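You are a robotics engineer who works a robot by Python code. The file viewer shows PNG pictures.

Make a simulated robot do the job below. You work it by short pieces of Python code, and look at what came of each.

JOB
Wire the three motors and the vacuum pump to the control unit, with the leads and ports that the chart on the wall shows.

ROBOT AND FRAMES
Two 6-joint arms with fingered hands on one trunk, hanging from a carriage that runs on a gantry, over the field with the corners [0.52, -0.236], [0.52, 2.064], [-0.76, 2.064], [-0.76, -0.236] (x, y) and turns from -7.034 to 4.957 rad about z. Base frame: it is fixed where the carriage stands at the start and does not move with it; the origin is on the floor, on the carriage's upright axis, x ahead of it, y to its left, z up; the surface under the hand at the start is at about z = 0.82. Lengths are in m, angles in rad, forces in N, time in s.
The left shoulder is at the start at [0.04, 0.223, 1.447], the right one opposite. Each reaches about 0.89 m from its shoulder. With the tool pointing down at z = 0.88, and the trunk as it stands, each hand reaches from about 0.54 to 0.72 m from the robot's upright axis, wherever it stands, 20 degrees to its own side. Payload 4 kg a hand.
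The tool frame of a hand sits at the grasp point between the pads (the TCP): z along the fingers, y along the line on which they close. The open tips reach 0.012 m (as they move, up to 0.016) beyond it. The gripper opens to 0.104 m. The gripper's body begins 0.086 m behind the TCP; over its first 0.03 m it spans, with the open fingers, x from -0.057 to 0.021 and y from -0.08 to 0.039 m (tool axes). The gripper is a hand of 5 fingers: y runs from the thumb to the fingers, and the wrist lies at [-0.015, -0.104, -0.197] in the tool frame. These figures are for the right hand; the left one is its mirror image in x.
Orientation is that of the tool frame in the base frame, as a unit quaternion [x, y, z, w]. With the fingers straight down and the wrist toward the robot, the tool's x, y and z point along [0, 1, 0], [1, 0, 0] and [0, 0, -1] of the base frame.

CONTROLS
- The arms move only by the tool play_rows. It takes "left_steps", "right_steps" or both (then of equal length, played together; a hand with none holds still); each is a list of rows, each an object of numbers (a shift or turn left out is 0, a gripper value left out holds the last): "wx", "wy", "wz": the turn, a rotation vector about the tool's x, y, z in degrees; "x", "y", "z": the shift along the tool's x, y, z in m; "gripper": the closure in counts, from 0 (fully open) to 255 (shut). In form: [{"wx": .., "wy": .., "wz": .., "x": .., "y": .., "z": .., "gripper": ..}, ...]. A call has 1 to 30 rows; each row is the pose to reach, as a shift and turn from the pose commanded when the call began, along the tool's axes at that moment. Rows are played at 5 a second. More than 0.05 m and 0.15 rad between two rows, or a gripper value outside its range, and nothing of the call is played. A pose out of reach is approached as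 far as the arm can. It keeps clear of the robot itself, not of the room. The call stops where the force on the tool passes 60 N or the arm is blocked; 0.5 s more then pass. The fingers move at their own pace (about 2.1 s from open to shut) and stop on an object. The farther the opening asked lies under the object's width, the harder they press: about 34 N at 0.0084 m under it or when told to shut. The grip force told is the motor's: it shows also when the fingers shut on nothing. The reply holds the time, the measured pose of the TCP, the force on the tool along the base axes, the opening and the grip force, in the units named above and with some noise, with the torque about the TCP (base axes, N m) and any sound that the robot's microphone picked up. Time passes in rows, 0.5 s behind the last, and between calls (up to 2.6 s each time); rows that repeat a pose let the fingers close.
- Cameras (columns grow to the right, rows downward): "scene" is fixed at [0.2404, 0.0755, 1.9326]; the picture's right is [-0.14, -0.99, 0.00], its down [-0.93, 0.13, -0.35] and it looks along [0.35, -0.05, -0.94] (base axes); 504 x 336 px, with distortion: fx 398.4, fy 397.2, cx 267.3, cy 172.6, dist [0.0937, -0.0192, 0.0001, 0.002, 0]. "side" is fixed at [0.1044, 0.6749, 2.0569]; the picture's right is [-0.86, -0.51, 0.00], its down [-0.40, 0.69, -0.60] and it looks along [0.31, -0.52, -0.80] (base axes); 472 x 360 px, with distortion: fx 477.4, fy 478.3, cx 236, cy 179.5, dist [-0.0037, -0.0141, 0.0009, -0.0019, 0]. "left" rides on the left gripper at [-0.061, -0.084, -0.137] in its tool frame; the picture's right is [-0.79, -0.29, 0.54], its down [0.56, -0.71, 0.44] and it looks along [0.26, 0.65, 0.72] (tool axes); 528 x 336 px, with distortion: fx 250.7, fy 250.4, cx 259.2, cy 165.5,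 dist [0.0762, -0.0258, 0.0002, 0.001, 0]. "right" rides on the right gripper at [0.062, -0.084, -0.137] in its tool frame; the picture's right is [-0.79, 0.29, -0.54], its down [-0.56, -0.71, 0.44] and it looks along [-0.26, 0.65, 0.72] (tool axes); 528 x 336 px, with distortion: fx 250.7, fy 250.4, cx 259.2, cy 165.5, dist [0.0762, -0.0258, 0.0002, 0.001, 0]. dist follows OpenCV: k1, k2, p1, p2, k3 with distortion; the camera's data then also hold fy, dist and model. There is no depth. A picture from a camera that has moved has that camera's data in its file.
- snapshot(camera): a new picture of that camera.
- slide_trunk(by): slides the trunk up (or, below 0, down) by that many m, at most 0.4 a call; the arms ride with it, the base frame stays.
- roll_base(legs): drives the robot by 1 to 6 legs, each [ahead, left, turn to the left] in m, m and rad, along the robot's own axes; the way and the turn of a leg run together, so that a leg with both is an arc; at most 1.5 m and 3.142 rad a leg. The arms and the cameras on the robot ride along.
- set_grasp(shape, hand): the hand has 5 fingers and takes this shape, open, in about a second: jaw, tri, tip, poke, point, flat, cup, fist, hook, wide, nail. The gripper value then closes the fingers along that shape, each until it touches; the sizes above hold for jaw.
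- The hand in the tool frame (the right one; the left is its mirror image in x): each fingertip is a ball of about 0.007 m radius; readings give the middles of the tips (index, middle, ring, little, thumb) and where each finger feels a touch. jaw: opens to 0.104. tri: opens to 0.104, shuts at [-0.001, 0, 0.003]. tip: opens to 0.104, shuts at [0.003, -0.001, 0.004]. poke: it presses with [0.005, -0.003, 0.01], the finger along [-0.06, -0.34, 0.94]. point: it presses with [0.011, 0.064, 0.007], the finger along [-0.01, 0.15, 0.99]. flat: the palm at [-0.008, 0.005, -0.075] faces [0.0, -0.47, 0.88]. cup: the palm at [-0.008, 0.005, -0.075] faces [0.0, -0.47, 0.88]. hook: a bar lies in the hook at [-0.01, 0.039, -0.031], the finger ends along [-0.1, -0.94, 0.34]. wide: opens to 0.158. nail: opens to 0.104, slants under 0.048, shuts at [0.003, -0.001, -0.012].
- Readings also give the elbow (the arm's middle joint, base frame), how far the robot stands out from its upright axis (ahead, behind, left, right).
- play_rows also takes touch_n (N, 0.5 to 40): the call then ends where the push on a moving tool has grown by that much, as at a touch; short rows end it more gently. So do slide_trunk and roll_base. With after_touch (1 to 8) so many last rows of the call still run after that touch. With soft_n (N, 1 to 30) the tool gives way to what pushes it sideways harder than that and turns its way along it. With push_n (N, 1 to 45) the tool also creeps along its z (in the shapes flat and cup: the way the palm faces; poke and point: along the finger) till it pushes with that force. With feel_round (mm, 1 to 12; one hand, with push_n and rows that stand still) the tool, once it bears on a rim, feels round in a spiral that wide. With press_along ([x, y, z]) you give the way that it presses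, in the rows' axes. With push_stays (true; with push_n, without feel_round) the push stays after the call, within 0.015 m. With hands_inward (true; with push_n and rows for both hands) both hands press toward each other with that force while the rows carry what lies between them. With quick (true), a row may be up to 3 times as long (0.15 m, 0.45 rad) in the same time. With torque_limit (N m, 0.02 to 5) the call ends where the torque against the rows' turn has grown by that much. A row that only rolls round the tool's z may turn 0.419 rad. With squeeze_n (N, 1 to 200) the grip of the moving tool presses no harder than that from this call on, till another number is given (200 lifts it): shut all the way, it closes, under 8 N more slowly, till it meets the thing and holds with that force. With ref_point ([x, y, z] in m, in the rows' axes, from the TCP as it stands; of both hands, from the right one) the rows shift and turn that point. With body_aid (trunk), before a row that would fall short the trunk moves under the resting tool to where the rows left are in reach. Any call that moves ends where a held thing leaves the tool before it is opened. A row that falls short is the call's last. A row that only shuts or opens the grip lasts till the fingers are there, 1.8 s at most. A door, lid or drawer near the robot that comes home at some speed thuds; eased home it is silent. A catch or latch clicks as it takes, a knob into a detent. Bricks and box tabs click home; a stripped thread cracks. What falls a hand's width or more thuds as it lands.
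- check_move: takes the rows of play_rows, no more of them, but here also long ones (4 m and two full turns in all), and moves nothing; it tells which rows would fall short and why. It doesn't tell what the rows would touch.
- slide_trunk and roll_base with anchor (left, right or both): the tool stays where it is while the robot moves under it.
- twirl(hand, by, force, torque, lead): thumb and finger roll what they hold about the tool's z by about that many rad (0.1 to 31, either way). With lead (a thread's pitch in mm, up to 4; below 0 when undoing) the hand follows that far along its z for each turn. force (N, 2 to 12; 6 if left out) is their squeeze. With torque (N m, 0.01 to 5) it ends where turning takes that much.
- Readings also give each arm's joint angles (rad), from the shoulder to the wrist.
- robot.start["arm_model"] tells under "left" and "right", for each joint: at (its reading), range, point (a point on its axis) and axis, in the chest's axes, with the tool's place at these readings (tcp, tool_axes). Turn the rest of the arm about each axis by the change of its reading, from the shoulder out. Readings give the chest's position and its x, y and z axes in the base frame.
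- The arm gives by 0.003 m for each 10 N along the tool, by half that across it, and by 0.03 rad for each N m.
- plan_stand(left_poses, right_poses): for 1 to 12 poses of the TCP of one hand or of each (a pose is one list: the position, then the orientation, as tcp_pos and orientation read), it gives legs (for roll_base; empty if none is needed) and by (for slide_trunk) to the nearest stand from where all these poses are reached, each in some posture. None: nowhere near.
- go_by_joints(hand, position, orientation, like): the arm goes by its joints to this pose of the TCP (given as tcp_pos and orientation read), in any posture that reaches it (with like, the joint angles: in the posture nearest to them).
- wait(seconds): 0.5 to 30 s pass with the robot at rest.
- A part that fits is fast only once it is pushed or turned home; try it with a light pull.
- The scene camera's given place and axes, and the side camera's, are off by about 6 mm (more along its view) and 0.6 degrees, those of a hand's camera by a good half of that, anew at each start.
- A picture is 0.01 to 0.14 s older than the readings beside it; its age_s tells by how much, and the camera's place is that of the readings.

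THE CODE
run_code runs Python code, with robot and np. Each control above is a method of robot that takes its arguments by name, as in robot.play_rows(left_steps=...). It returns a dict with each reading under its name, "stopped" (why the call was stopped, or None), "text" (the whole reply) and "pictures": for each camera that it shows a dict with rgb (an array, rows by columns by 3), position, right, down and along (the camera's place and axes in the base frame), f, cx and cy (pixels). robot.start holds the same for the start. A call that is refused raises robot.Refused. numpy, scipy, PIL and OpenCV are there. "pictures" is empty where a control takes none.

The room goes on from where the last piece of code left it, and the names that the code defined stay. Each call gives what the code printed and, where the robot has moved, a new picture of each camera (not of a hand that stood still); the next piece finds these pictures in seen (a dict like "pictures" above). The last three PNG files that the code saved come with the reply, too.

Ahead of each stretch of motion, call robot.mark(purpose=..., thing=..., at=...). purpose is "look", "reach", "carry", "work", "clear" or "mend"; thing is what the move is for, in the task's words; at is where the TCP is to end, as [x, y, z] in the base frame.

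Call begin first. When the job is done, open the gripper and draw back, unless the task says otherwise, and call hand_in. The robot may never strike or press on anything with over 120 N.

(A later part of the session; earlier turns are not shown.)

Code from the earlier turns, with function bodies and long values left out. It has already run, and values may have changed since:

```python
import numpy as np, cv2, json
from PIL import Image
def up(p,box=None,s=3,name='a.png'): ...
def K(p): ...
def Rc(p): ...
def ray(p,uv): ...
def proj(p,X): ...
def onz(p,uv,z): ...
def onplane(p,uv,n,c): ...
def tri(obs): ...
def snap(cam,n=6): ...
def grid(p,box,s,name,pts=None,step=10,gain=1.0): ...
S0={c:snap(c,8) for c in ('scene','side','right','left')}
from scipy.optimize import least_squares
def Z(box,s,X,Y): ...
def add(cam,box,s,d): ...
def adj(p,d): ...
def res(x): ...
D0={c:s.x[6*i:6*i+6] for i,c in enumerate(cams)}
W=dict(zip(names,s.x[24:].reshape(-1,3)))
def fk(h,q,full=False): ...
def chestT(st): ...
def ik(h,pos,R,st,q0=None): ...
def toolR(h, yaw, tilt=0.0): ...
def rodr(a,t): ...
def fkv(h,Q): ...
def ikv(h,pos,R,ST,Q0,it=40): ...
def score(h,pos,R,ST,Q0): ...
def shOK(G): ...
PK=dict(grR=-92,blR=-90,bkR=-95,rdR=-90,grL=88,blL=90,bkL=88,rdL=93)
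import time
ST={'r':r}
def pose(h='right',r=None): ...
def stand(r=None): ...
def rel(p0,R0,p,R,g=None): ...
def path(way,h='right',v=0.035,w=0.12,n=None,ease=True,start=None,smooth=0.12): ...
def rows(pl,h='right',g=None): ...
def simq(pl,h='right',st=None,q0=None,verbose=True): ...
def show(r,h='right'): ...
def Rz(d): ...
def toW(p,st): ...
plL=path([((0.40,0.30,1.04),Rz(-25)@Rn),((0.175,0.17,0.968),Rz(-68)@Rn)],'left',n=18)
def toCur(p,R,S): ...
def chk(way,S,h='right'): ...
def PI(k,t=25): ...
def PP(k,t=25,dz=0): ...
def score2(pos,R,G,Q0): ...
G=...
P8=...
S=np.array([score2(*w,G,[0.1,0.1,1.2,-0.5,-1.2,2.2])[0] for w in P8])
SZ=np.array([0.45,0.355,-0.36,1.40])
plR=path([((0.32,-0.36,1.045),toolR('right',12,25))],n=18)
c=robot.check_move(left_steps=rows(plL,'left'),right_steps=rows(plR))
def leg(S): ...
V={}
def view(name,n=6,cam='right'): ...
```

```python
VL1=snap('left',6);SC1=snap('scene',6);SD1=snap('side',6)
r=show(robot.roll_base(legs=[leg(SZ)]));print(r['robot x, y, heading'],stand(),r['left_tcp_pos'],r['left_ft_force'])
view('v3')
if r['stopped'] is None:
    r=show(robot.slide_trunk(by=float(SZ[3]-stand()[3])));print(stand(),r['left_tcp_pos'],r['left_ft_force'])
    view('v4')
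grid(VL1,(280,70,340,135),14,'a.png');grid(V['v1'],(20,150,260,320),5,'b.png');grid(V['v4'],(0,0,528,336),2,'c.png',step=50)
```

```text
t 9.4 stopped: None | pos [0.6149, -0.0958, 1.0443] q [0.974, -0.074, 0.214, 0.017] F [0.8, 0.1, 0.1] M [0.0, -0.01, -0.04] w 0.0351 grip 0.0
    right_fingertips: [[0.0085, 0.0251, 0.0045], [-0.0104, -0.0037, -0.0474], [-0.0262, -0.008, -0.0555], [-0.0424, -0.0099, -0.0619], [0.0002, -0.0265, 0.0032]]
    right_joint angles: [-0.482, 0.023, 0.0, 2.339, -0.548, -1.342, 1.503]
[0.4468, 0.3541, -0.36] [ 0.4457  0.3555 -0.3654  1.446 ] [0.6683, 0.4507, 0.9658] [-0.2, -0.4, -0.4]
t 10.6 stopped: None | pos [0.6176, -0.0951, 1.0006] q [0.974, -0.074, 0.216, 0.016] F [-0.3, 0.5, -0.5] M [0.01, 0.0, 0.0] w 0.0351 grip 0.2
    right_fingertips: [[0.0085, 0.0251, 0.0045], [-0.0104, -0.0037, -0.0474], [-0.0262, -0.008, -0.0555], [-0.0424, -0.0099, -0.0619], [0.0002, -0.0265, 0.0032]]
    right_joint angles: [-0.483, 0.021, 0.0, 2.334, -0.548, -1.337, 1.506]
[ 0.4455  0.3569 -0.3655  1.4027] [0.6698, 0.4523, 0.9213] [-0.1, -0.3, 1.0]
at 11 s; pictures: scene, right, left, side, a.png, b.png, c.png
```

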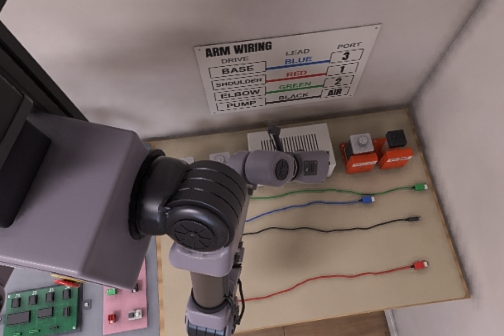

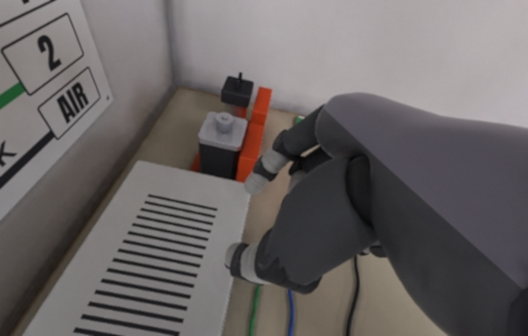

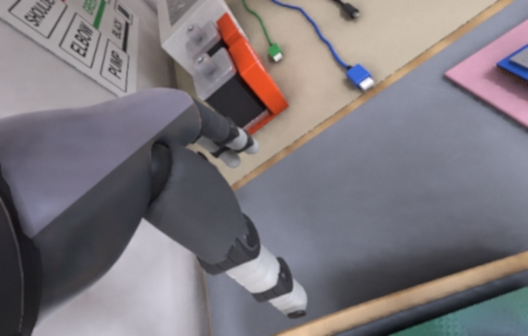

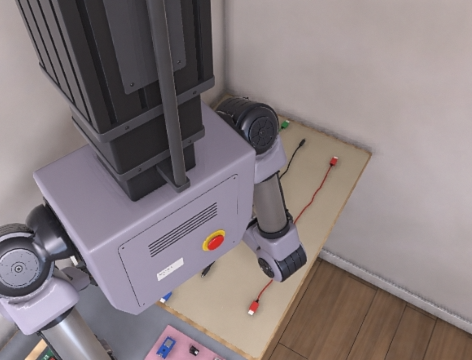

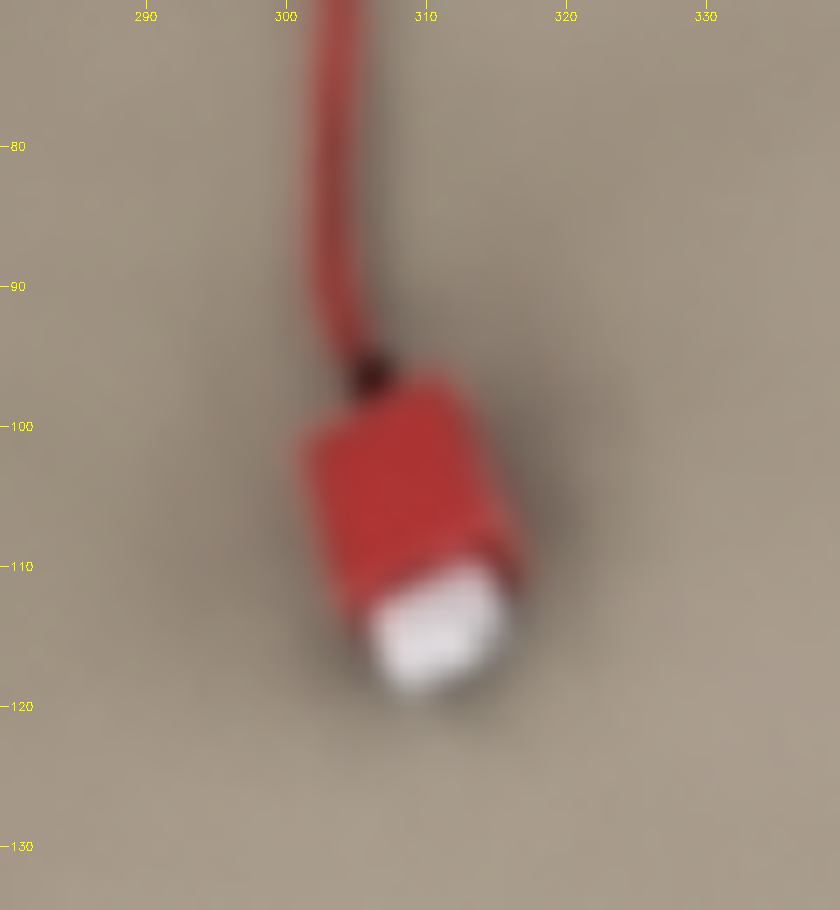

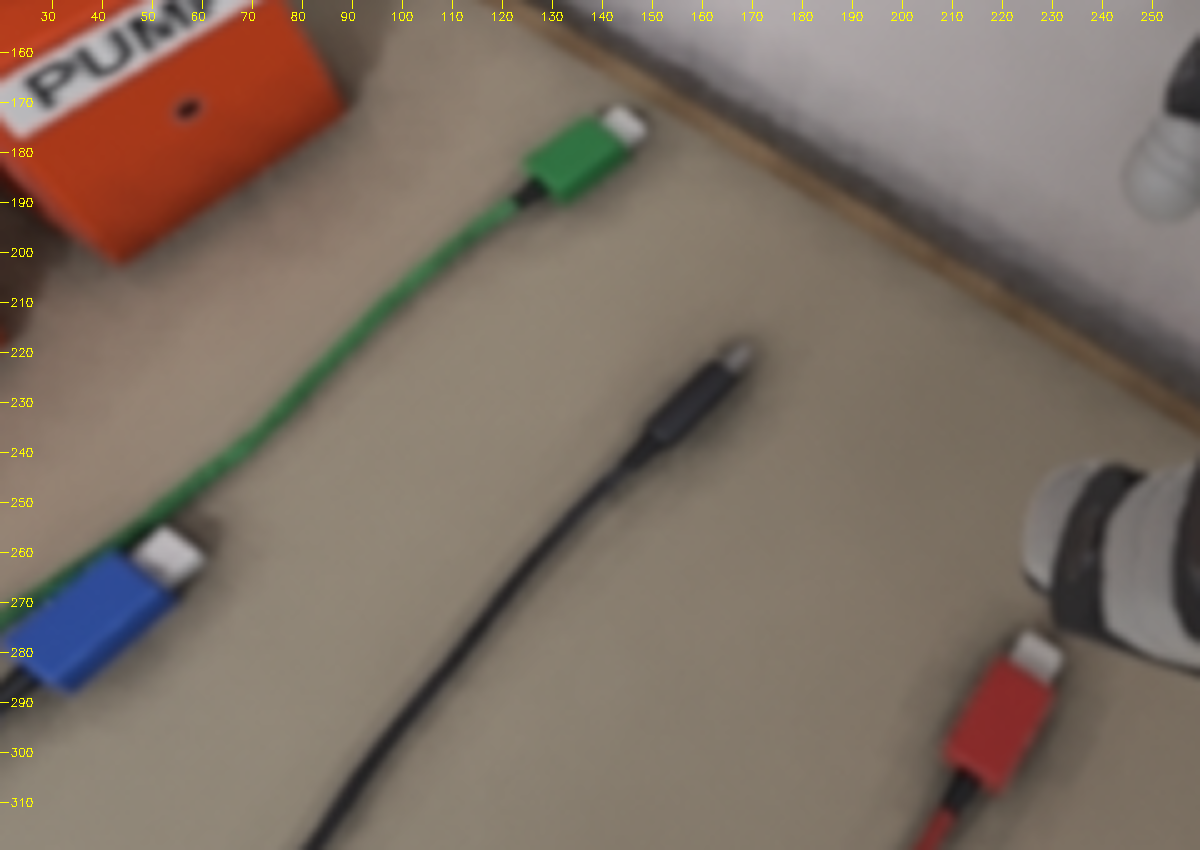

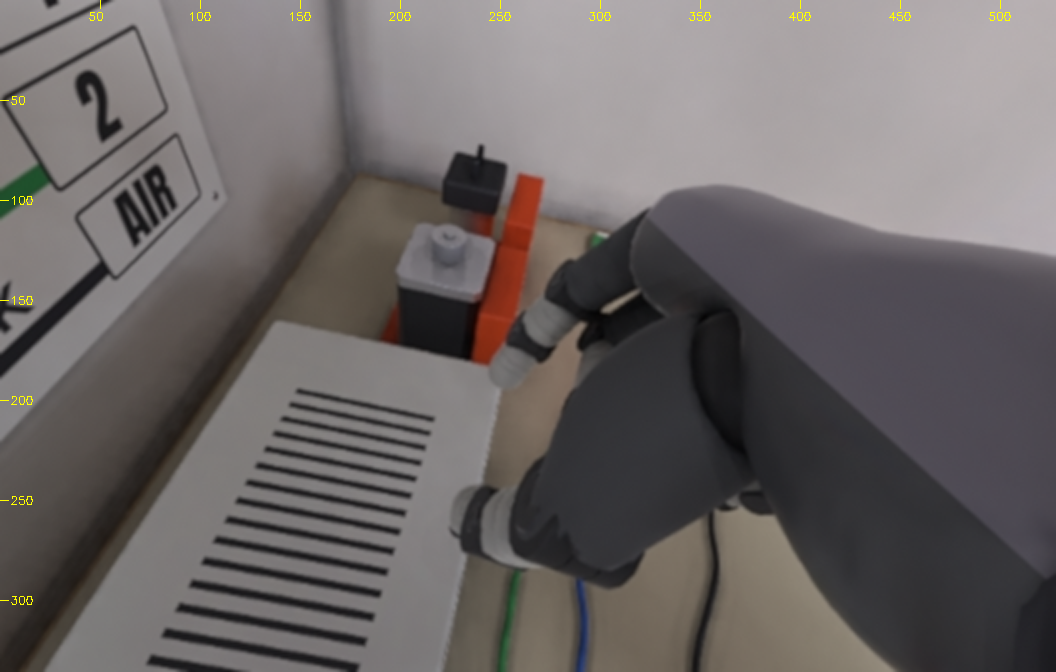

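```python
def pinchR(yaw,tilt=25.,skew=13.,ny=0.047):
    # plug heading yaw (deg); skew: plug direction turned from tool x toward the thumb (deg)
    t=np.radians(tilt);n=np.array([-np.sin(t),ny,np.cos(t)]);n/=np.linalg.norm(n)
    a=np.array([1.,0,0]);a-=n*(a@n);a/=np.linalg.norm(a);b=np.cross(n,a)
    s=np.radians(skew);e1=np.cos(s)*a-np.sin(s)*b;e2=np.cross(n,e1)
    y=np.radians(yaw);d=np.array([np.cos(y),np.sin(y),0]);dn=np.array([0,0,-1.])
    return np.stack([d,np.cross(dn,d),dn],1)@np.stack([e1,e2,n],1).T
PC=np.array([0.0037,-0.0007,0.0038])   # pinch centre in the tool frame
def tcpfor(c,R): return np.array(c)-R@PC
for sk in (0,5,8,13):
    R=pinchR(-92,25,sk);print(sk,[ikv('right',tcpfor([0.547,-0.418,z],R),R,stand(),[0.5,0.3,0.6,-0.4,-1.3,2.7])[0][0].round(2) for z in (0.831,0.88)])
R=pinchR(0,25,13);print('p2',[ikv('right',tcpfor(W['p2']+[dx,0,0],R),R,stand(),[-0.5,0,2,-0.6,-0.8,1.6])[0][0].round(2) for dx in (-0.015,-0.08)])
R=pinchR(-92,25,5)
pl=path([([0.56,-0.28,0.975],pinchR(-55,25,5)),(tcpfor([0.547,-0.416,0.875],R),R)],v=0.03,w=0.11)
simq(pl);c=robot.check_move(right_steps=rows(pl));print(c['text'])
if 'short' not in c['text']:
    r=show(robot.play_rows(right_steps=rows(pl,g=178)));view('v5')
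    grid(V['v5'],(0,0,528,336),2,'a.png',step=50);grid(V['v5'],(150,160,300,300),8,'b.png')
```

```text
0 [array([ 0.46,  0.47,  0.53, -0.24, -1.35,  2.75]), array([ 0.33,  0.53,  0.87, -0.15, -1.57,  2.7 ])]
5 [array([ 0.58,  0.46,  0.33, -0.27, -1.3 ,  2.82]), array([ 0.4 ,  0.52,  0.78, -0.16, -1.59,  2.75])]
8 [array([ 0.69,  0.46,  0.13, -0.3 , -1.23,  2.87]), array([ 0.44,  0.52,  0.72, -0.16, -1.59,  2.78])]
13 [array([ 0.77,  0.46,  0.03, -0.3 , -1.2 ,  2.93]), array([ 0.53,  0.51,  0.59, -0.17, -1.58,  2.84])]
p2 [array([-0.59, -0.16,  1.95, -0.78, -0.92,  1.8 ]), array([-0.78, -0.06,  2.01, -0.77, -0.85,  1.92])]
right 16 rows; max err 0.0000 min margin 0.19 end q [ 0.4   0.51  0.77 -0.16 -1.58  2.76] joints min y -0.339 max x 0.652 min z 1.013 elbow [ 0.48 -0.08  1.14] wrist [ 0.65 -0.32  1.05]
every row is in reach
right fingertips at the last pose, as now bent (base frame): [[0.519, -0.418, 0.874], [0.55, -0.383, 0.915], [0.556, -0.365, 0.916], [0.56, -0.348, 0.915], [0.572, -0.415, 0.875]]
t 14.1 stopped: None | pos [0.5454, -0.4103, 0.8771] q [-0.65, 0.728, -0.161, -0.144] F [0.0, 0.2, 0.4] M [0.0, 0.02, -0.04] w 0.0299 grip 0.0
    right_fingertips: [[0.0068, 0.0219, 0.0044], [-0.0104, -0.0037, -0.0474], [-0.0263, -0.0071, -0.0547], [-0.0424, -0.0099, -0.0619], [-0.0001, -0.0234, 0.0031]]
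    right_joint angles: [0.384, 0.517, 0.0, 0.791, -0.152, -1.588, 2.761]
    right joints allow a turn about the tool's z of: [0.349, -2.618]
at 14 s; pictures: scene, right, side, a.png, b.png
```

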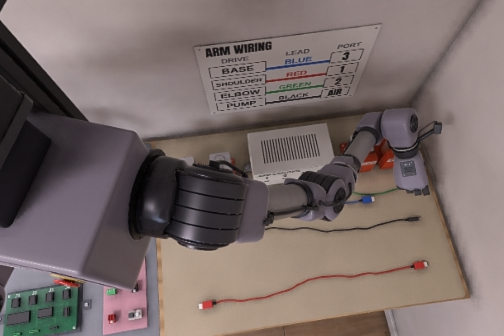

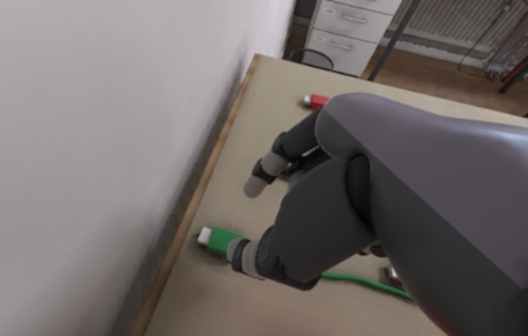

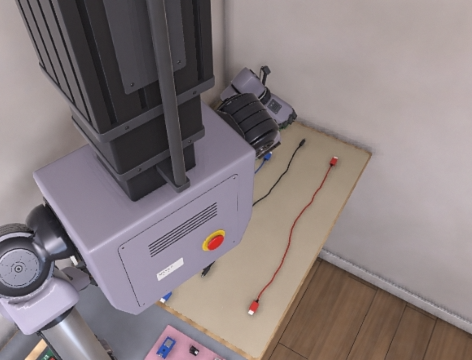

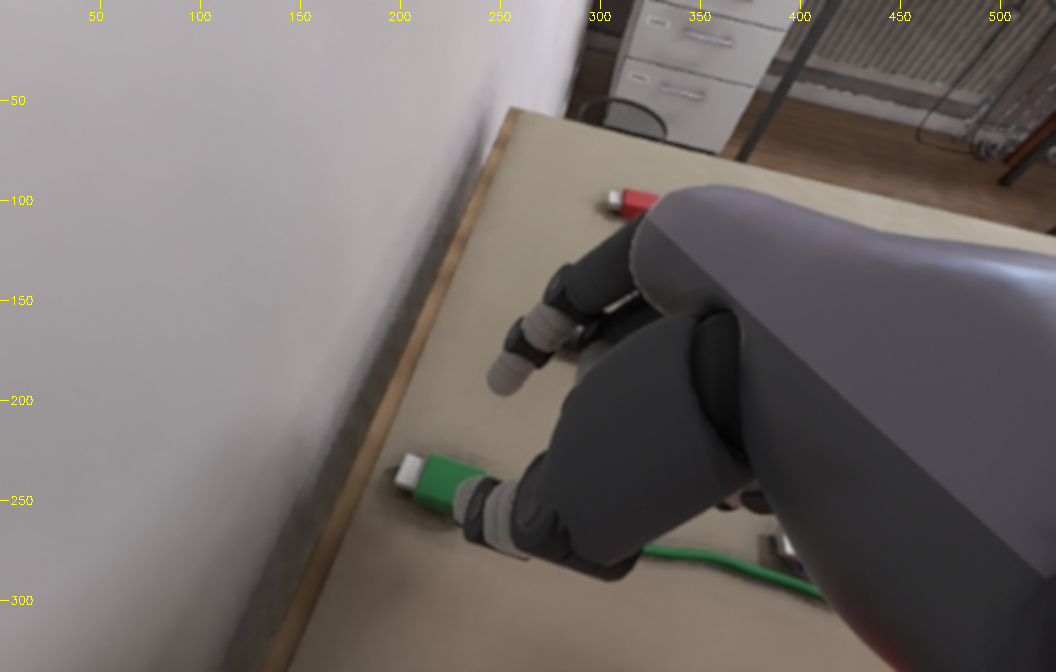

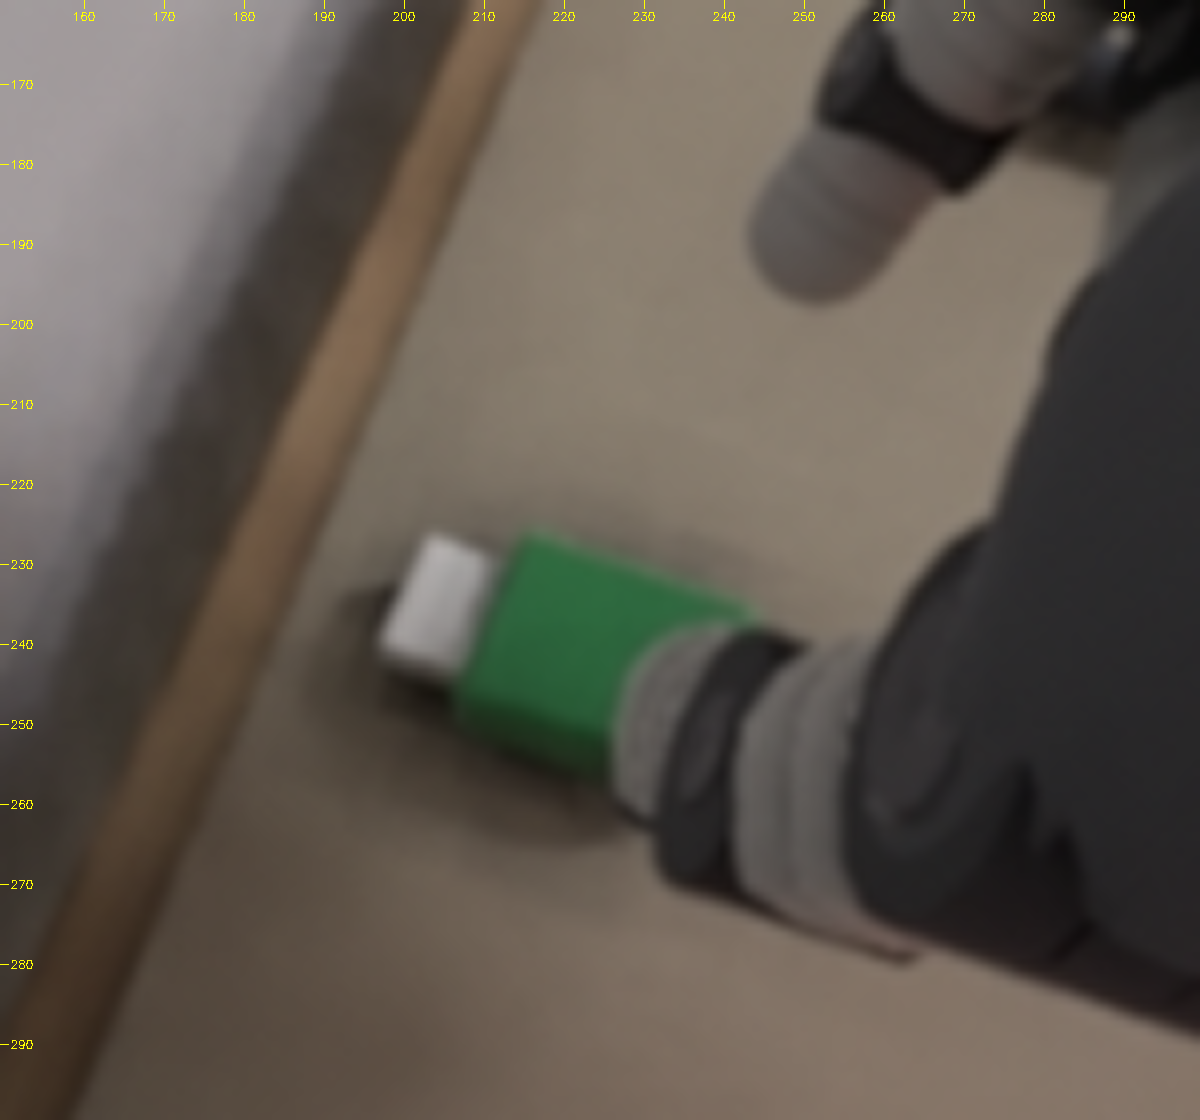

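```python
from scipy.ndimage import map_coordinates, gaussian_filter
V['l0']=S0['left'];V['l1']=VL1;V['l4']=snap('left',6);V['sc0']=S0['scene'];V['sd0']=S0['side'];V['sc1']=SC1;V['sd1']=SD1
def camof(n): return 'scene' if n.startswith('sc') else 'side' if n.startswith('sd') else 'left' if n.startswith('l') else 'right'
def rv(w):
    th=np.sqrt(w@w)
    Kx=np.array([[0,-w[2],w[1]],[w[2],0,-w[0]],[-w[1],w[0],0]])
    return np.eye(3)+Kx+.5*Kx@Kx if th<1e-5 else np.eye(3)+np.sin(th)/th*Kx+(1-np.cos(th))/th**2*Kx@Kx
def pj(p,o,R,X):
    Xc=(X-o)@R;x=Xc[:,0]/Xc[:,2];y=Xc[:,1]/Xc[:,2];k1,k2,p1,p2,k3=p['dist'];r2=x*x+y*y;f=1+k1*r2+k2*r2*r2
    return np.c_[p['f']*(x*f+2*p1*x*y+p2*(r2+2*x*x))+p['cx'],p['fy']*(y*f+p1*(r2+2*y*y)+2*p2*x*y)+p['cy']]
PR={};SG={}
def par(n,v,s): PR[n]=np.array(v,float);SG[n]=(np.array(v,float),np.broadcast_to(np.array(s,float),np.shape(v)).copy())
for c in ('scene','side'): par('m_'+c,np.zeros(6),[.005]*3+[.008]*3)
for c in ('left','right'): par('m_'+c,np.zeros(6),[.0025]*3+[.005]*3)
def regview(n):
    V[n]['R0']=Rc(V[n]);V[n]['sm']=gaussian_filter(V[n]['f32'],(.6,.6,0))
    if camof(n) in('left','right'): par('d_'+n,np.zeros(6),[.0005]*3+[.0015]*3)
for n in V: regview(n)
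for c in ('scene','side'):
    R0=Rc(S0[c]);PR['m_'+c]=np.r_[R0.T@D0[c][:3],R0.T@D0[c][3:]]
def cam(n,P=None):
    P=PR if P is None else P;p=V[n];m=P['m_'+camof(n)];o=p['position']+p['R0']@m[:3];R=p['R0']@rv(m[3:])
    if 'd_'+n in P: d=P['d_'+n];o=o+d[:3];R=rv(d[3:])@R
    return o,R
def CP(n):
    q=dict(V[n]);o,R=cam(n);q['position']=o;q['right'],q['down'],q['along']=R.T;return q
par('tab',[0.825,0.0],[.01,.02])     # table height, yaw of the row
par('cu',[0.621,-0.063,0.129,0.227,0.101],[.01]*5)  # face x, centre y, depth, width, height
par('box',[0.025,0.070,0.077],[.005]*3)
for k,y,x in (('B',.237,.624),('E',.137,.622),('S',-.262,.62),('P',-.362,.62)): par('b'+k,[x,y],[.01,.01])
par('plug',[0.0255,0.017,0.009,0.011,0.012,0.0045],[.004,.003,.003,.003,.002,.001]) # body l,w,h; metal l,w,h
for k in ('grR','grL','blR','blL','rdR','rdL'): par('g'+k,[W[k][0],W[k][1],np.arctan2(*(W[k+'m']-W[k])[[1,0]])],[.02,.02,.3])
for k in ('p1','p2','p3','pA'): par('o'+k,[W[k][1]+0.063,0.040],[.01,.01])
for k in 'BESP': par('op'+k,[0,0.040],[.005,.01])
def RZ(a): return np.array([[np.cos(a),-np.sin(a),0],[np.sin(a),np.cos(a),0],[0,0,1]])
def plugboxes(c,R,P):
    l,w,h,ml,mw,mh=P['plug'];return (c,R,np.array([l,w,h])/2),(c+R@[l/2+ml/2,0,0],R,np.array([ml,mw,mh])/2)
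def body(name,P):
    zt,ya=P['tab'];R=RZ(ya)
    if name=='cu':
        x,y,d,w,h=P['cu'];return np.array([x,y,zt])+R@[d/2,0,h/2],R,np.array([d,w,h])/2
    if name[0]=='b':
        d,w,h=P['box'];x,y=P[name];return np.array([x,y,zt])+R@[d/2,0,h/2],R,np.array([d,w,h])/2
    if name[0] in 'gG':
        x,y,a=P['g'+name[1:]];return plugboxes(np.array([x,y,zt+P['plug'][2]/2]),RZ(a),P)[name[0]=='G']
    if name[0] in 'hH':
        v=P['h'+name[1:]];return plugboxes(v[:3],RZ(v[3])@rv(np.array([0,v[4],0]))@rv(np.array([v[5],0,0])),P)[name[0]=='H']
def port(k,P=None):
    P=PR if P is None else P;zt,ya=P['tab'];o=P['cu'][:2] if k[1] in '123A' else P['b'+k[1]]
    return np.r_[o,zt]+RZ(ya)@np.r_[0,P['o'+k]]
def hit(o,X,b,shr=0.0003):
    c,R,hs=b;a=(o-c)@R;d=(X-o)@R;d=np.where(np.abs(d)<1e-9,1e-9,d);hs=hs-shr
    t1=(-hs-a)/d;t2=(hs-a)/d;tn=np.minimum(t1,t2).max(1);tf=np.maximum(t1,t2).min(1);return (tn<tf)&(tn<0.999)&(tf>0)
def handmask(n):
    m=np.zeros(V[n]['rgb'].shape[:2],np.uint8);c=camof(n)
    if 'poly' in V[n]:
        for pl in V[n]['poly']: cv2.fillPoly(m,[np.array(pl,np.int32)],1)
        return m
    if c=='right':
        if n=='v0': pl=[(252,150),(330,88),(528,110),(528,336),(195,336),(210,280),(255,225),(275,180)]
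        else: pl=[(240,185),(252,160),(330,88),(528,110),(528,336),(400,336),(370,275),(310,298),(228,278),(220,245),(262,225),(278,180),(255,201)]
        cv2.fillPoly(m,[np.array(pl,np.int32)],1)
    if c=='left': cv2.fillPoly(m,[np.array([(0,110),(190,84),(264,140),(250,170),(230,175),(270,235),(315,295),(310,325),(250,305),(190,270),(140,230),(60,336),(0,336)],np.int32)],1)
    if n=='sd0': cv2.fillPoly(m,[np.array([(100,225),(150,222),(180,250),(300,300),(300,360),(175,287),(100,290)],np.int32)],1)
    if n=='sc0': m[267:,340:]=1
    return m
def measure(n,names,occ,rad=2.5,step=2.0,gmin=2.5):
    p=V[n];o,R=cam(n);m=handmask(n);H,Wd=m.shape;out=[]
    for nm in names:
        c,Rb,hs=body(nm,PR);ol=(o-c)@Rb;U=[];Tn=[]
        if ((c-o)@R)[2]<0.03: continue
        for ax in range(3):
            a,b=[i for i in range(3) if i!=ax]
            for sa in(-1,1):
                for sb in(-1,1):
                    fa=sa*ol[a]-hs[a];fb=sb*ol[b]-hs[b]
                    if fa<=0 and fb<=0: continue
                    if nm[0] in 'GH' and ((a==0 and sa<0)): continue
                    e=np.zeros((2,3));e[:,a]=sa;e[:,b]=sb;e[:,ax]=[-1,1];X=c+(e*hs)@Rb.T
                    Xc=(X-o)@R
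                    if Xc[:,2].min()<0.02: continue
                    uv=pj(p,o,R,X);Ln=min(np.linalg.norm(uv[1]-uv[0]),400)
                    if Ln<4: continue
                    # skip edges with a parallel visible edge closer than 3 px
                    near=False
                    for (f,i) in((fa,b),(fb,a)):
                        if f>0:
                            e2=e.mean(0).copy();e2[i]*=-1;u2=pj(p,o,R,(c+(e2*hs)@Rb.T)[None])[0];t=(uv[1]-uv[0])/np.linalg.norm(uv[1]-uv[0]);dd=u2-pj(p,o,R,X.mean(0)[None])[0]
                            if abs(dd[0]*t[1]-dd[1]*t[0])<(3.0 if (fa>0 and fb>0) else 0): near=True
                    if near: continue
                    k=int(np.clip((Ln-3)/step,1,14));mg=min(.45,2.0/Ln);s=np.linspace(-1+2*mg,1-2*mg,k) if k>1 else np.array([0.])
                    u=np.zeros((k,3));u[:,a]=sa;u[:,b]=sb;u[:,ax]=s;U.append(u);t=np.zeros((k,3));t[:,ax]=1;Tn.append(t)
        if not U: continue
        U=np.vstack(U);Tn=np.vstack(Tn);X=c+(U*hs)@Rb.T;Xc=(X-o)@R
        uv=pj(p,o,R,X);t=pj(p,o,R,X+1e-4*Tn@Rb.T)-uv;t/=np.linalg.norm(t,axis=1)[:,None];nr=np.c_[-t[:,1],t[:,0]]
        ok=(uv[:,0]>4)&(uv[:,0]<Wd-5)&(uv[:,1]>4)&(uv[:,1]<H-5)&(np.hypot(Xc[:,0],Xc[:,1])<1.4*Xc[:,2])
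        ok[ok]&=m[uv[ok,1].round().astype(int),uv[ok,0].round().astype(int)]==0
        for q in occ:
            if q!=nm: ok&=~hit(o,X,body(q,PR))
        if not ok.any(): continue
        U,uv,nr=U[ok],uv[ok],nr[ok];s=np.arange(-rad-1.5,rad+1.51,.25)
        pts=uv[:,None]+s[None,:,None]*nr[:,None]
        I=np.stack([map_coordinates(p['sm'][:,:,ch],[pts[...,1],pts[...,0]],order=3,mode='nearest',prefilter=False) for ch in range(3)],-1)
        g=np.linalg.norm(np.gradient(I,.25,axis=1),axis=2);gi=np.where(np.abs(s)<=rad,g,0);j=gi.argmax(1);ii=np.arange(len(j))
        good=(g[ii,j]>gmin)&(g[ii,j]>=g[ii,j-1])&(g[ii,j]>=g[ii,j+1])
        off=s[j]+.25*(g[ii,j-1]-g[ii,j+1])/(2*np.minimum(-1e-9,g[ii,j-1]-2*g[ii,j]+g[ii,j+1]))
        wt=np.clip(g[ii,j]/15,.25,1)
        if good.any(): out.append((n,nm,U[good],(uv+off[:,None]*nr)[good],nr[good],wt[good]))
    return out
def blob(n,uv,a=5,b=None):
    im=V[n]['f32'][:,:,0];uv=np.array(uv,float)
    yy,xx=np.mgrid[:im.shape[0],:im.shape[1]]
    for it in range(5):
        if b is None: d=np.hypot(xx-uv[0],yy-uv[1])/a
        else: d=np.linalg.norm(np.stack([xx-uv[0],yy-uv[1]],-1)@np.linalg.inv(b).T,axis=-1)
        bg=np.median(im[(d>1)&(d<1.35)]);w=np.clip(bg-im,0,None)*(d<1);w=np.clip(w-0.25*w.max(),0,None)
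        uv=np.array([(w*xx).sum(),(w*yy).sum()])/w.sum()
    return uv
def portblob(n,k):
    o,R=cam(n);X=port(k);u=pj(V[n],o,R,np.array([X,X+[0,.001,0],X+[0,0,.001]]));A=(u[1:]-u[0]).T
    hw=(9.0 if k not in('pA','pP') else 4.5);M=A@np.diag([hw**2,4.**2])@A.T+np.eye(2)*1.6**2;e,v=np.linalg.eigh(M)
    return blob(n,u[0],b=v@np.diag(np.sqrt(e))),u[0]
def solve(E,B,free,verbose=True,extra=None):
    ix={};i=0
    for k in free: ix[k]=slice(i,i+PR[k].size);i+=PR[k].size
    def un(x):
        P=dict(PR);P.update({k:x[s] for k,s in ix.items()});return P
    vs=set([e[0] for e in E]+[b[0] for b in B])
    def f(x):
        P=un(x);C={n:cam(n,P) for n in vs};Bd={};r=[]
        for n,nm,U,uv,nr,wt in E:
            if nm not in Bd:Bd[nm]=body(nm,P)
            c,Rb,hs=Bd[nm];r.append(((pj(V[n],*C[n],c+(U*hs)@Rb.T)-uv)*nr).sum(1)*wt/0.6)
        for n,k,uv in B: r.append((pj(V[n],*C[n],port(k,P)[None])[0]-uv)/0.2)
        r=np.concatenate(r);r=np.sign(r)*np.sqrt(np.log1p(r*r/1.5)*1.5)
        return np.concatenate([r]+[(P[k]-SG[k][0])/SG[k][1] for k in free]+([extra(P)] if extra else []))
    x0=np.concatenate([PR[k] for k in free]);sc=np.concatenate([SG[k][1] for k in free])
    s=least_squares(f,x0,x_scale=sc,max_nfev=15);PR.update({k:s.x[v].copy() for k,v in ix.items()})
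    sd=np.sqrt(np.diag(np.linalg.inv(s.jac.T@s.jac)));SD.update({k:sd[v] for k,v in ix.items()})
    if verbose: print('n',len(s.fun),'rms',np.sqrt(np.mean(s.fun**2)).round(3))
SD={}
def overlay(n,names,box,s,fn,E=None,gain=1.0,ports=()):
    im=grid(V[n],box,s,None,step=10 if s>=5 else 50,gain=gain);o,R=cam(n)
    T=lambda uv:np.round(((np.atleast_2d(uv)-box[:2]+.5)*s-.5)*16).astype(np.int32)
    for nm in names:
        c,Rb,hs=body(nm,PR);ol=(o-c)@Rb
        for ax in range(3):
            a,b=[i for i in range(3) if i!=ax]
            for sa in(-1,1):
                for sb in(-1,1):
                    if sa*ol[a]<=hs[a] and sb*ol[b]<=hs[b]: continue
                    e=np.zeros((9,3));e[:,a]=sa;e[:,b]=sb;e[:,ax]=np.linspace(-1,1,9);X=c+(e*hs)@Rb.T;Xc=(X-o)@R
                    ok=np.hypot(Xc[:,0],Xc[:,1])<1.5*Xc[:,2]
                    if ok.sum()>1: cv2.polylines(im,[T(pj(V[n],o,R,X[ok]))],False,(0,255,255),1,cv2.LINE_AA,4)
    for k in ports:
        hw,hh=(.0062,.0025) if k not in('pA','pP') else (.003,.003)
        X=port(k)+np.array([[0,-hw,-hh],[0,hw,-hh],[0,hw,hh],[0,-hw,hh]]);cv2.polylines(im,[T(pj(V[n],o,R,X))],True,(255,255,0),1,cv2.LINE_AA,4)
    for e in E or []:
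        if e[0]==n:
            for q in T(e[3]): cv2.circle(im,tuple(int(a) for a in q),24,(255,0,255),-1,cv2.LINE_AA,4)
    if fn: Image.fromarray(im).save(fn)
    return im
STAT=['cu','bB','bE','bS','bP'];PL=[a+k for k in ('grR','grL','blR','blL','rdR','rdL') for a in 'gG']
overlay('v2',STAT+PL,(0,70,280,336),4,'a.png',ports=['p2','p3','pA','pS','pP']);overlay('v5',STAT+PL,(170,70,350,280),5,'b.png');overlay('l4',STAT+PL,(140,0,400,150),4,'c.png')
```

```text
at 14 s; pictures: a.png, b.png, c.png
```

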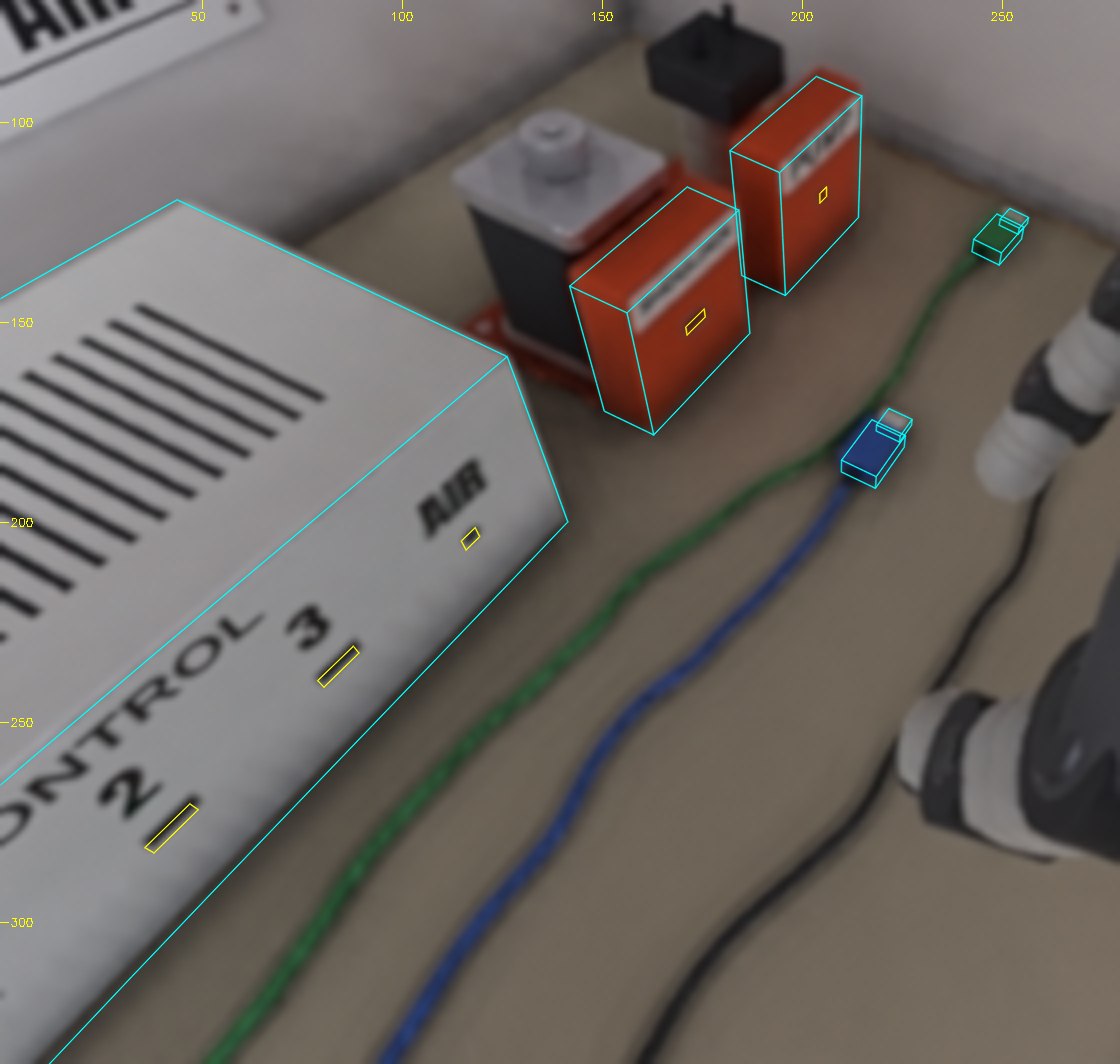

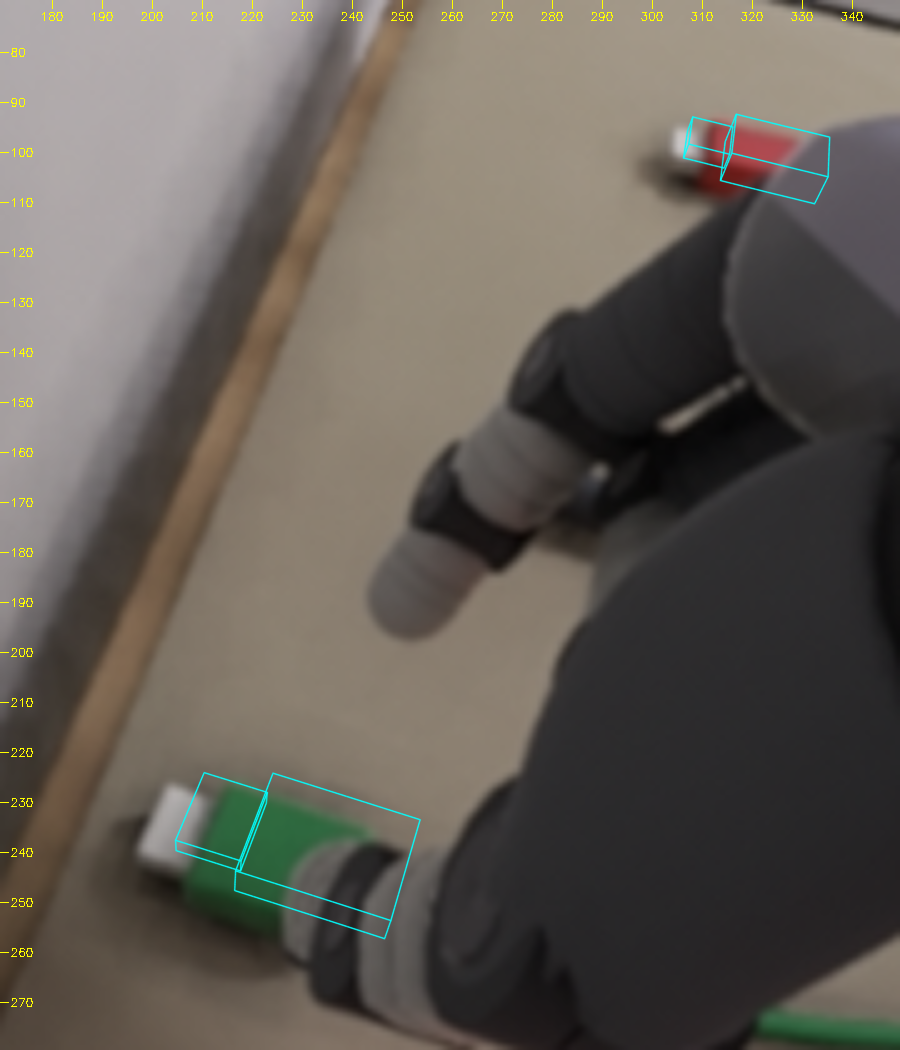

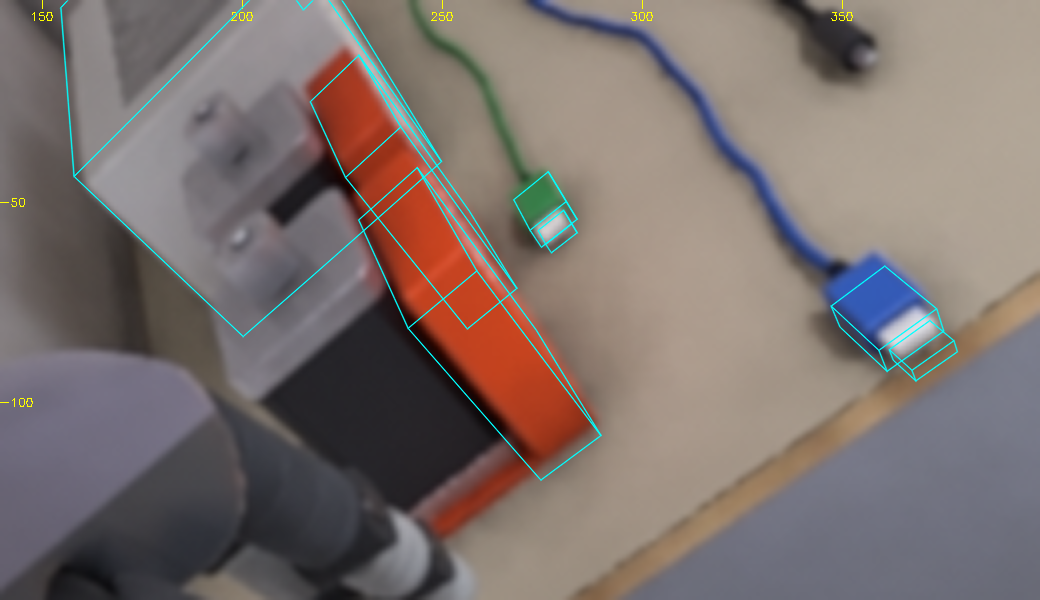

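```python
STN={'v0':0,'l0':0,'v1':0,'v2':1,'l1':1,'v3':2,'v4':2,'v5':2,'l4':2}
SCEN={0:np.zeros(3),1:np.array([.14,.27,0]),2:np.array([.446,.356,0])}
for k in (1,2): par('s%d'%k,np.zeros(3),[.001,.001,.002])
def cam(n,P=None):
    P=PR if P is None else P;p=V[n];m=P['m_'+camof(n)];o=p['position']+p['R0']@m[:3];R=p['R0']@rv(m[3:])
    if 'd_'+n in P: d=P['d_'+n];o=o+d[:3];R=rv(d[3:])@R
    k=STN.get(n,0)
    if k and 's%d'%k in P: s=P['s%d'%k];Q=RZ(s[2]);o=Q@(o-SCEN[k])+SCEN[k]+[s[0],s[1],0];R=Q@R
    return o,R
PR['plug'][2]=0.011;SG['plug'][0][2]=0.011
MP=[('v5','GgrR',(1,1,1),Z((150,160),8,381,648)),('v5','GgrR',(1,-1,1),Z((150,160),8,432,533)),('v5','ggrR',(1,-1,1),Z((150,160),8,528,531)),('v5','ggrR',(1,1,1),Z((150,160),8,465,690)),
    ('v5','grdR',(1,-1,1),Z((170,70),5,708,122)),('l4','gblL',(-1,1,1),Z((140,0),4,874,253)),('l4','gblL',(-1,-1,1),Z((140,0),4,826,291)),('l4','bB',(1,1,-1),Z((140,0),4,535,462)),('l4','bB',(-1,1,-1),Z((140,0),4,598,420)),('l4','bB',(1,1,1),Z((140,0),4,403,297)),('l4','bE',(1,-1,1),Z((140,0),4,305,88)),('l4','bE',(-1,-1,1),Z((140,0),4,347,47))]
def ex(P):
    r=[]
    for n,nm,u,uv in MP:
        c,Rb,hs=body(nm,P);r.append((pj(V[n],*cam(n,P),(c+Rb@(np.array(u)*hs))[None])[0]-uv)/0.5)
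    return np.concatenate(r)
VN={'v0':['cu','bS','bP','ggrR','GgrR','gblR','GblR'],'v1':['bP','ggrR','GgrR','gblR','GblR','grdR','GrdR'],'v2':['cu','bS','bP','ggrR','gblR'],'v3':['cu'],'v4':['cu'],'v5':['ggrR','GgrR','grdR'],
    'l0':['bB','gblL','GblL'],'l1':['grdL'],'l4':['gblL','ggrL','bB'],'sc1':STAT+['g'+k for k in ('grR','grL','blR','blL','rdR','rdL')],'sd1':['cu','bB','bE','bS','ggrL','gblL'],'sd0':['cu','bS','bP','ggrR','grdR','gblR']}
VP={'v0':['p1','p2','p3','pA','pS','pP'],'v1':['pP'],'v2':['p2','p3','pA','pS','pP'],'l0':['pB']}
def allmeas(VN,VP,rad):
    E=[];B=[]
    for n,nm in VN.items(): E+=measure(n,nm,STAT+[a for a in nm if a not in STAT],rad)
    for n,ks in VP.items():
        for k in ks: B.append((n,k,portblob(n,k)[0]))
    return E,B
free=[k for k in PR]
t0=time.time()
E,B=allmeas({k:v for k,v in VN.items() if k not in('v5','l4')},VP,2.5);solve(E,B,free,extra=ex)
for rad in (2.5,1.5):
    E,B=allmeas(VN,VP,rad);solve(E,B,free)
print(time.time()-t0)
for k in PR: print(k,PR[k],SD[k])
overlay('v2',STAT+PL,(0,70,280,336),4,'a.png',E,ports=['p2','p3','pA','pS','pP']);overlay('v5',STAT+PL,(170,70,350,280),5,'b.png',E);overlay('l4',STAT+PL,(140,0,400,150),4,'c.png',E)
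```

```text
n 1727 rms 0.773
n 1969 rms 0.751
n 1988 rms 0.637
48.72898840904236
m_scene [ 0.0005 -0.0041  0.001   0.0039  0.0105  0.0088] [0.0034 0.0033 0.0018 0.0029 0.0029 0.0013]
m_side [-0.0045  0.0001  0.0037 -0.0037  0.0063 -0.0033] [0.0034 0.0036 0.0022 0.0023 0.0023 0.0018]
m_left [-0.0004  0.0016 -0.0017 -0.0067  0.0114  0.0073] [0.0012 0.0011 0.0014 0.0025 0.0022 0.0024]
m_right [ 0.0008  0.0017  0.0027  0.0036  0.0015 -0.0078] [0.0008 0.001  0.0013 0.0017 0.0017 0.0015]
d_v0 [ 0.0001 -0.0004 -0.0002  0.0003  0.0008  0.0002] [0.0005 0.0005 0.0004 0.0013 0.0012 0.0011]
d_v1 [ 0.0003 -0.0001  0.0004 -0.0007 -0.0014 -0.0008] [0.0005 0.0005 0.0004 0.0013 0.0012 0.0012]
d_v2 [-0.0004  0.0004  0.0003 -0.0009  0.0023  0.    ] [0.0005 0.0005 0.0004 0.0012 0.0012 0.0013]
d_v3 [-0.      0.0003 -0.0003  0.0012  0.0004 -0.0001] [0.0004 0.0004 0.0004 0.0013 0.0013 0.0014]
d_v4 [ 0.0003 -0.0003 -0.0001 -0.001  -0.0007  0.0002] [0.0004 0.0004 0.0004 0.0013 0.0013 0.0014]
d_v5 [-0.0002  0.     -0.     -0.0002 -0.0003  0.0005] [0.0005 0.0005 0.0005 0.0015 0.0013 0.0014]
d_l0 [-0.0001  0.0001  0.     -0.0011  0.0012 -0.0003] [0.0005 0.0005 0.0005 0.0014 0.0014 0.0014]
d_l1 [ 0.0002 -0.      0.0001 -0.0001 -0.0005  0.0005] [0.0005 0.0005 0.0005 0.0014 0.0014 0.0014]
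d_l4 [-0.0002  0.0001 -0.      0.0002 -0.0005 -0.0008] [0.0005 0.0005 0.0004 0.0013 0.0014 0.0013]
tab [0.8206 0.0005] [0.0016 0.0017]
cu [ 0.62   -0.0647  0.1292  0.2284  0.0973] [0.0007 0.0006 0.0003 0.0004 0.0004]
box [0.0252 0.0708 0.0811] [0.0001 0.0002 0.0003]
bB [0.6208 0.2345] [0.0008 0.0007]
bE [0.6209 0.1354] [0.0008 0.0008]
bS [ 0.6196 -0.2649] [0.0007 0.0006]
bP [ 0.62   -0.3647] [0.0008 0.0007]
plug [0.0259 0.0177 0.0091 0.0091 0.0118 0.0038] [0.0002 0.0001 0.0003 0.0002 0.0003 0.0008]
ggrR [ 0.5484 -0.4255 -1.6774] [0.0007 0.0007 0.0127]
ggrL [0.5928 0.1523 1.5788] [0.0009 0.0012 0.0417]
gblR [ 0.5327 -0.2663 -1.5616] [0.0007 0.0006 0.0135]
gblL [0.5366 0.3077 1.5674] [0.0008 0.0008 0.0094]
grdR [ 0.3331 -0.3588 -1.5353] [0.0007 0.0007 0.0174]
grdL [0.315  0.2163 1.572 ] [0.0009 0.0011 0.0434]
op1 [0.0781 0.0372] [0.0004 0.0008]
op2 [0.026  0.0372] [0.0003 0.0005]
op3 [-0.0261  0.0374] [0.0003 0.0005]
opA [-0.0783  0.0375] [0.0003 0.0005]
opB [0.0003 0.0384] [0.0003 0.0007]
opE [0.   0.04] [0.005 0.01 ]
opS [0.0003 0.0385] [0.0004 0.0005]
opP [-0.0004  0.0379] [0.0002 0.0004]
s1 [-0.0008  0.0014 -0.    ] [0.0007 0.0007 0.0013]
s2 [-0.0007  0.0002 -0.0003] [0.0007 0.0006 0.0012]
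at 14 s; pictures: a.png, b.png, c.png
```

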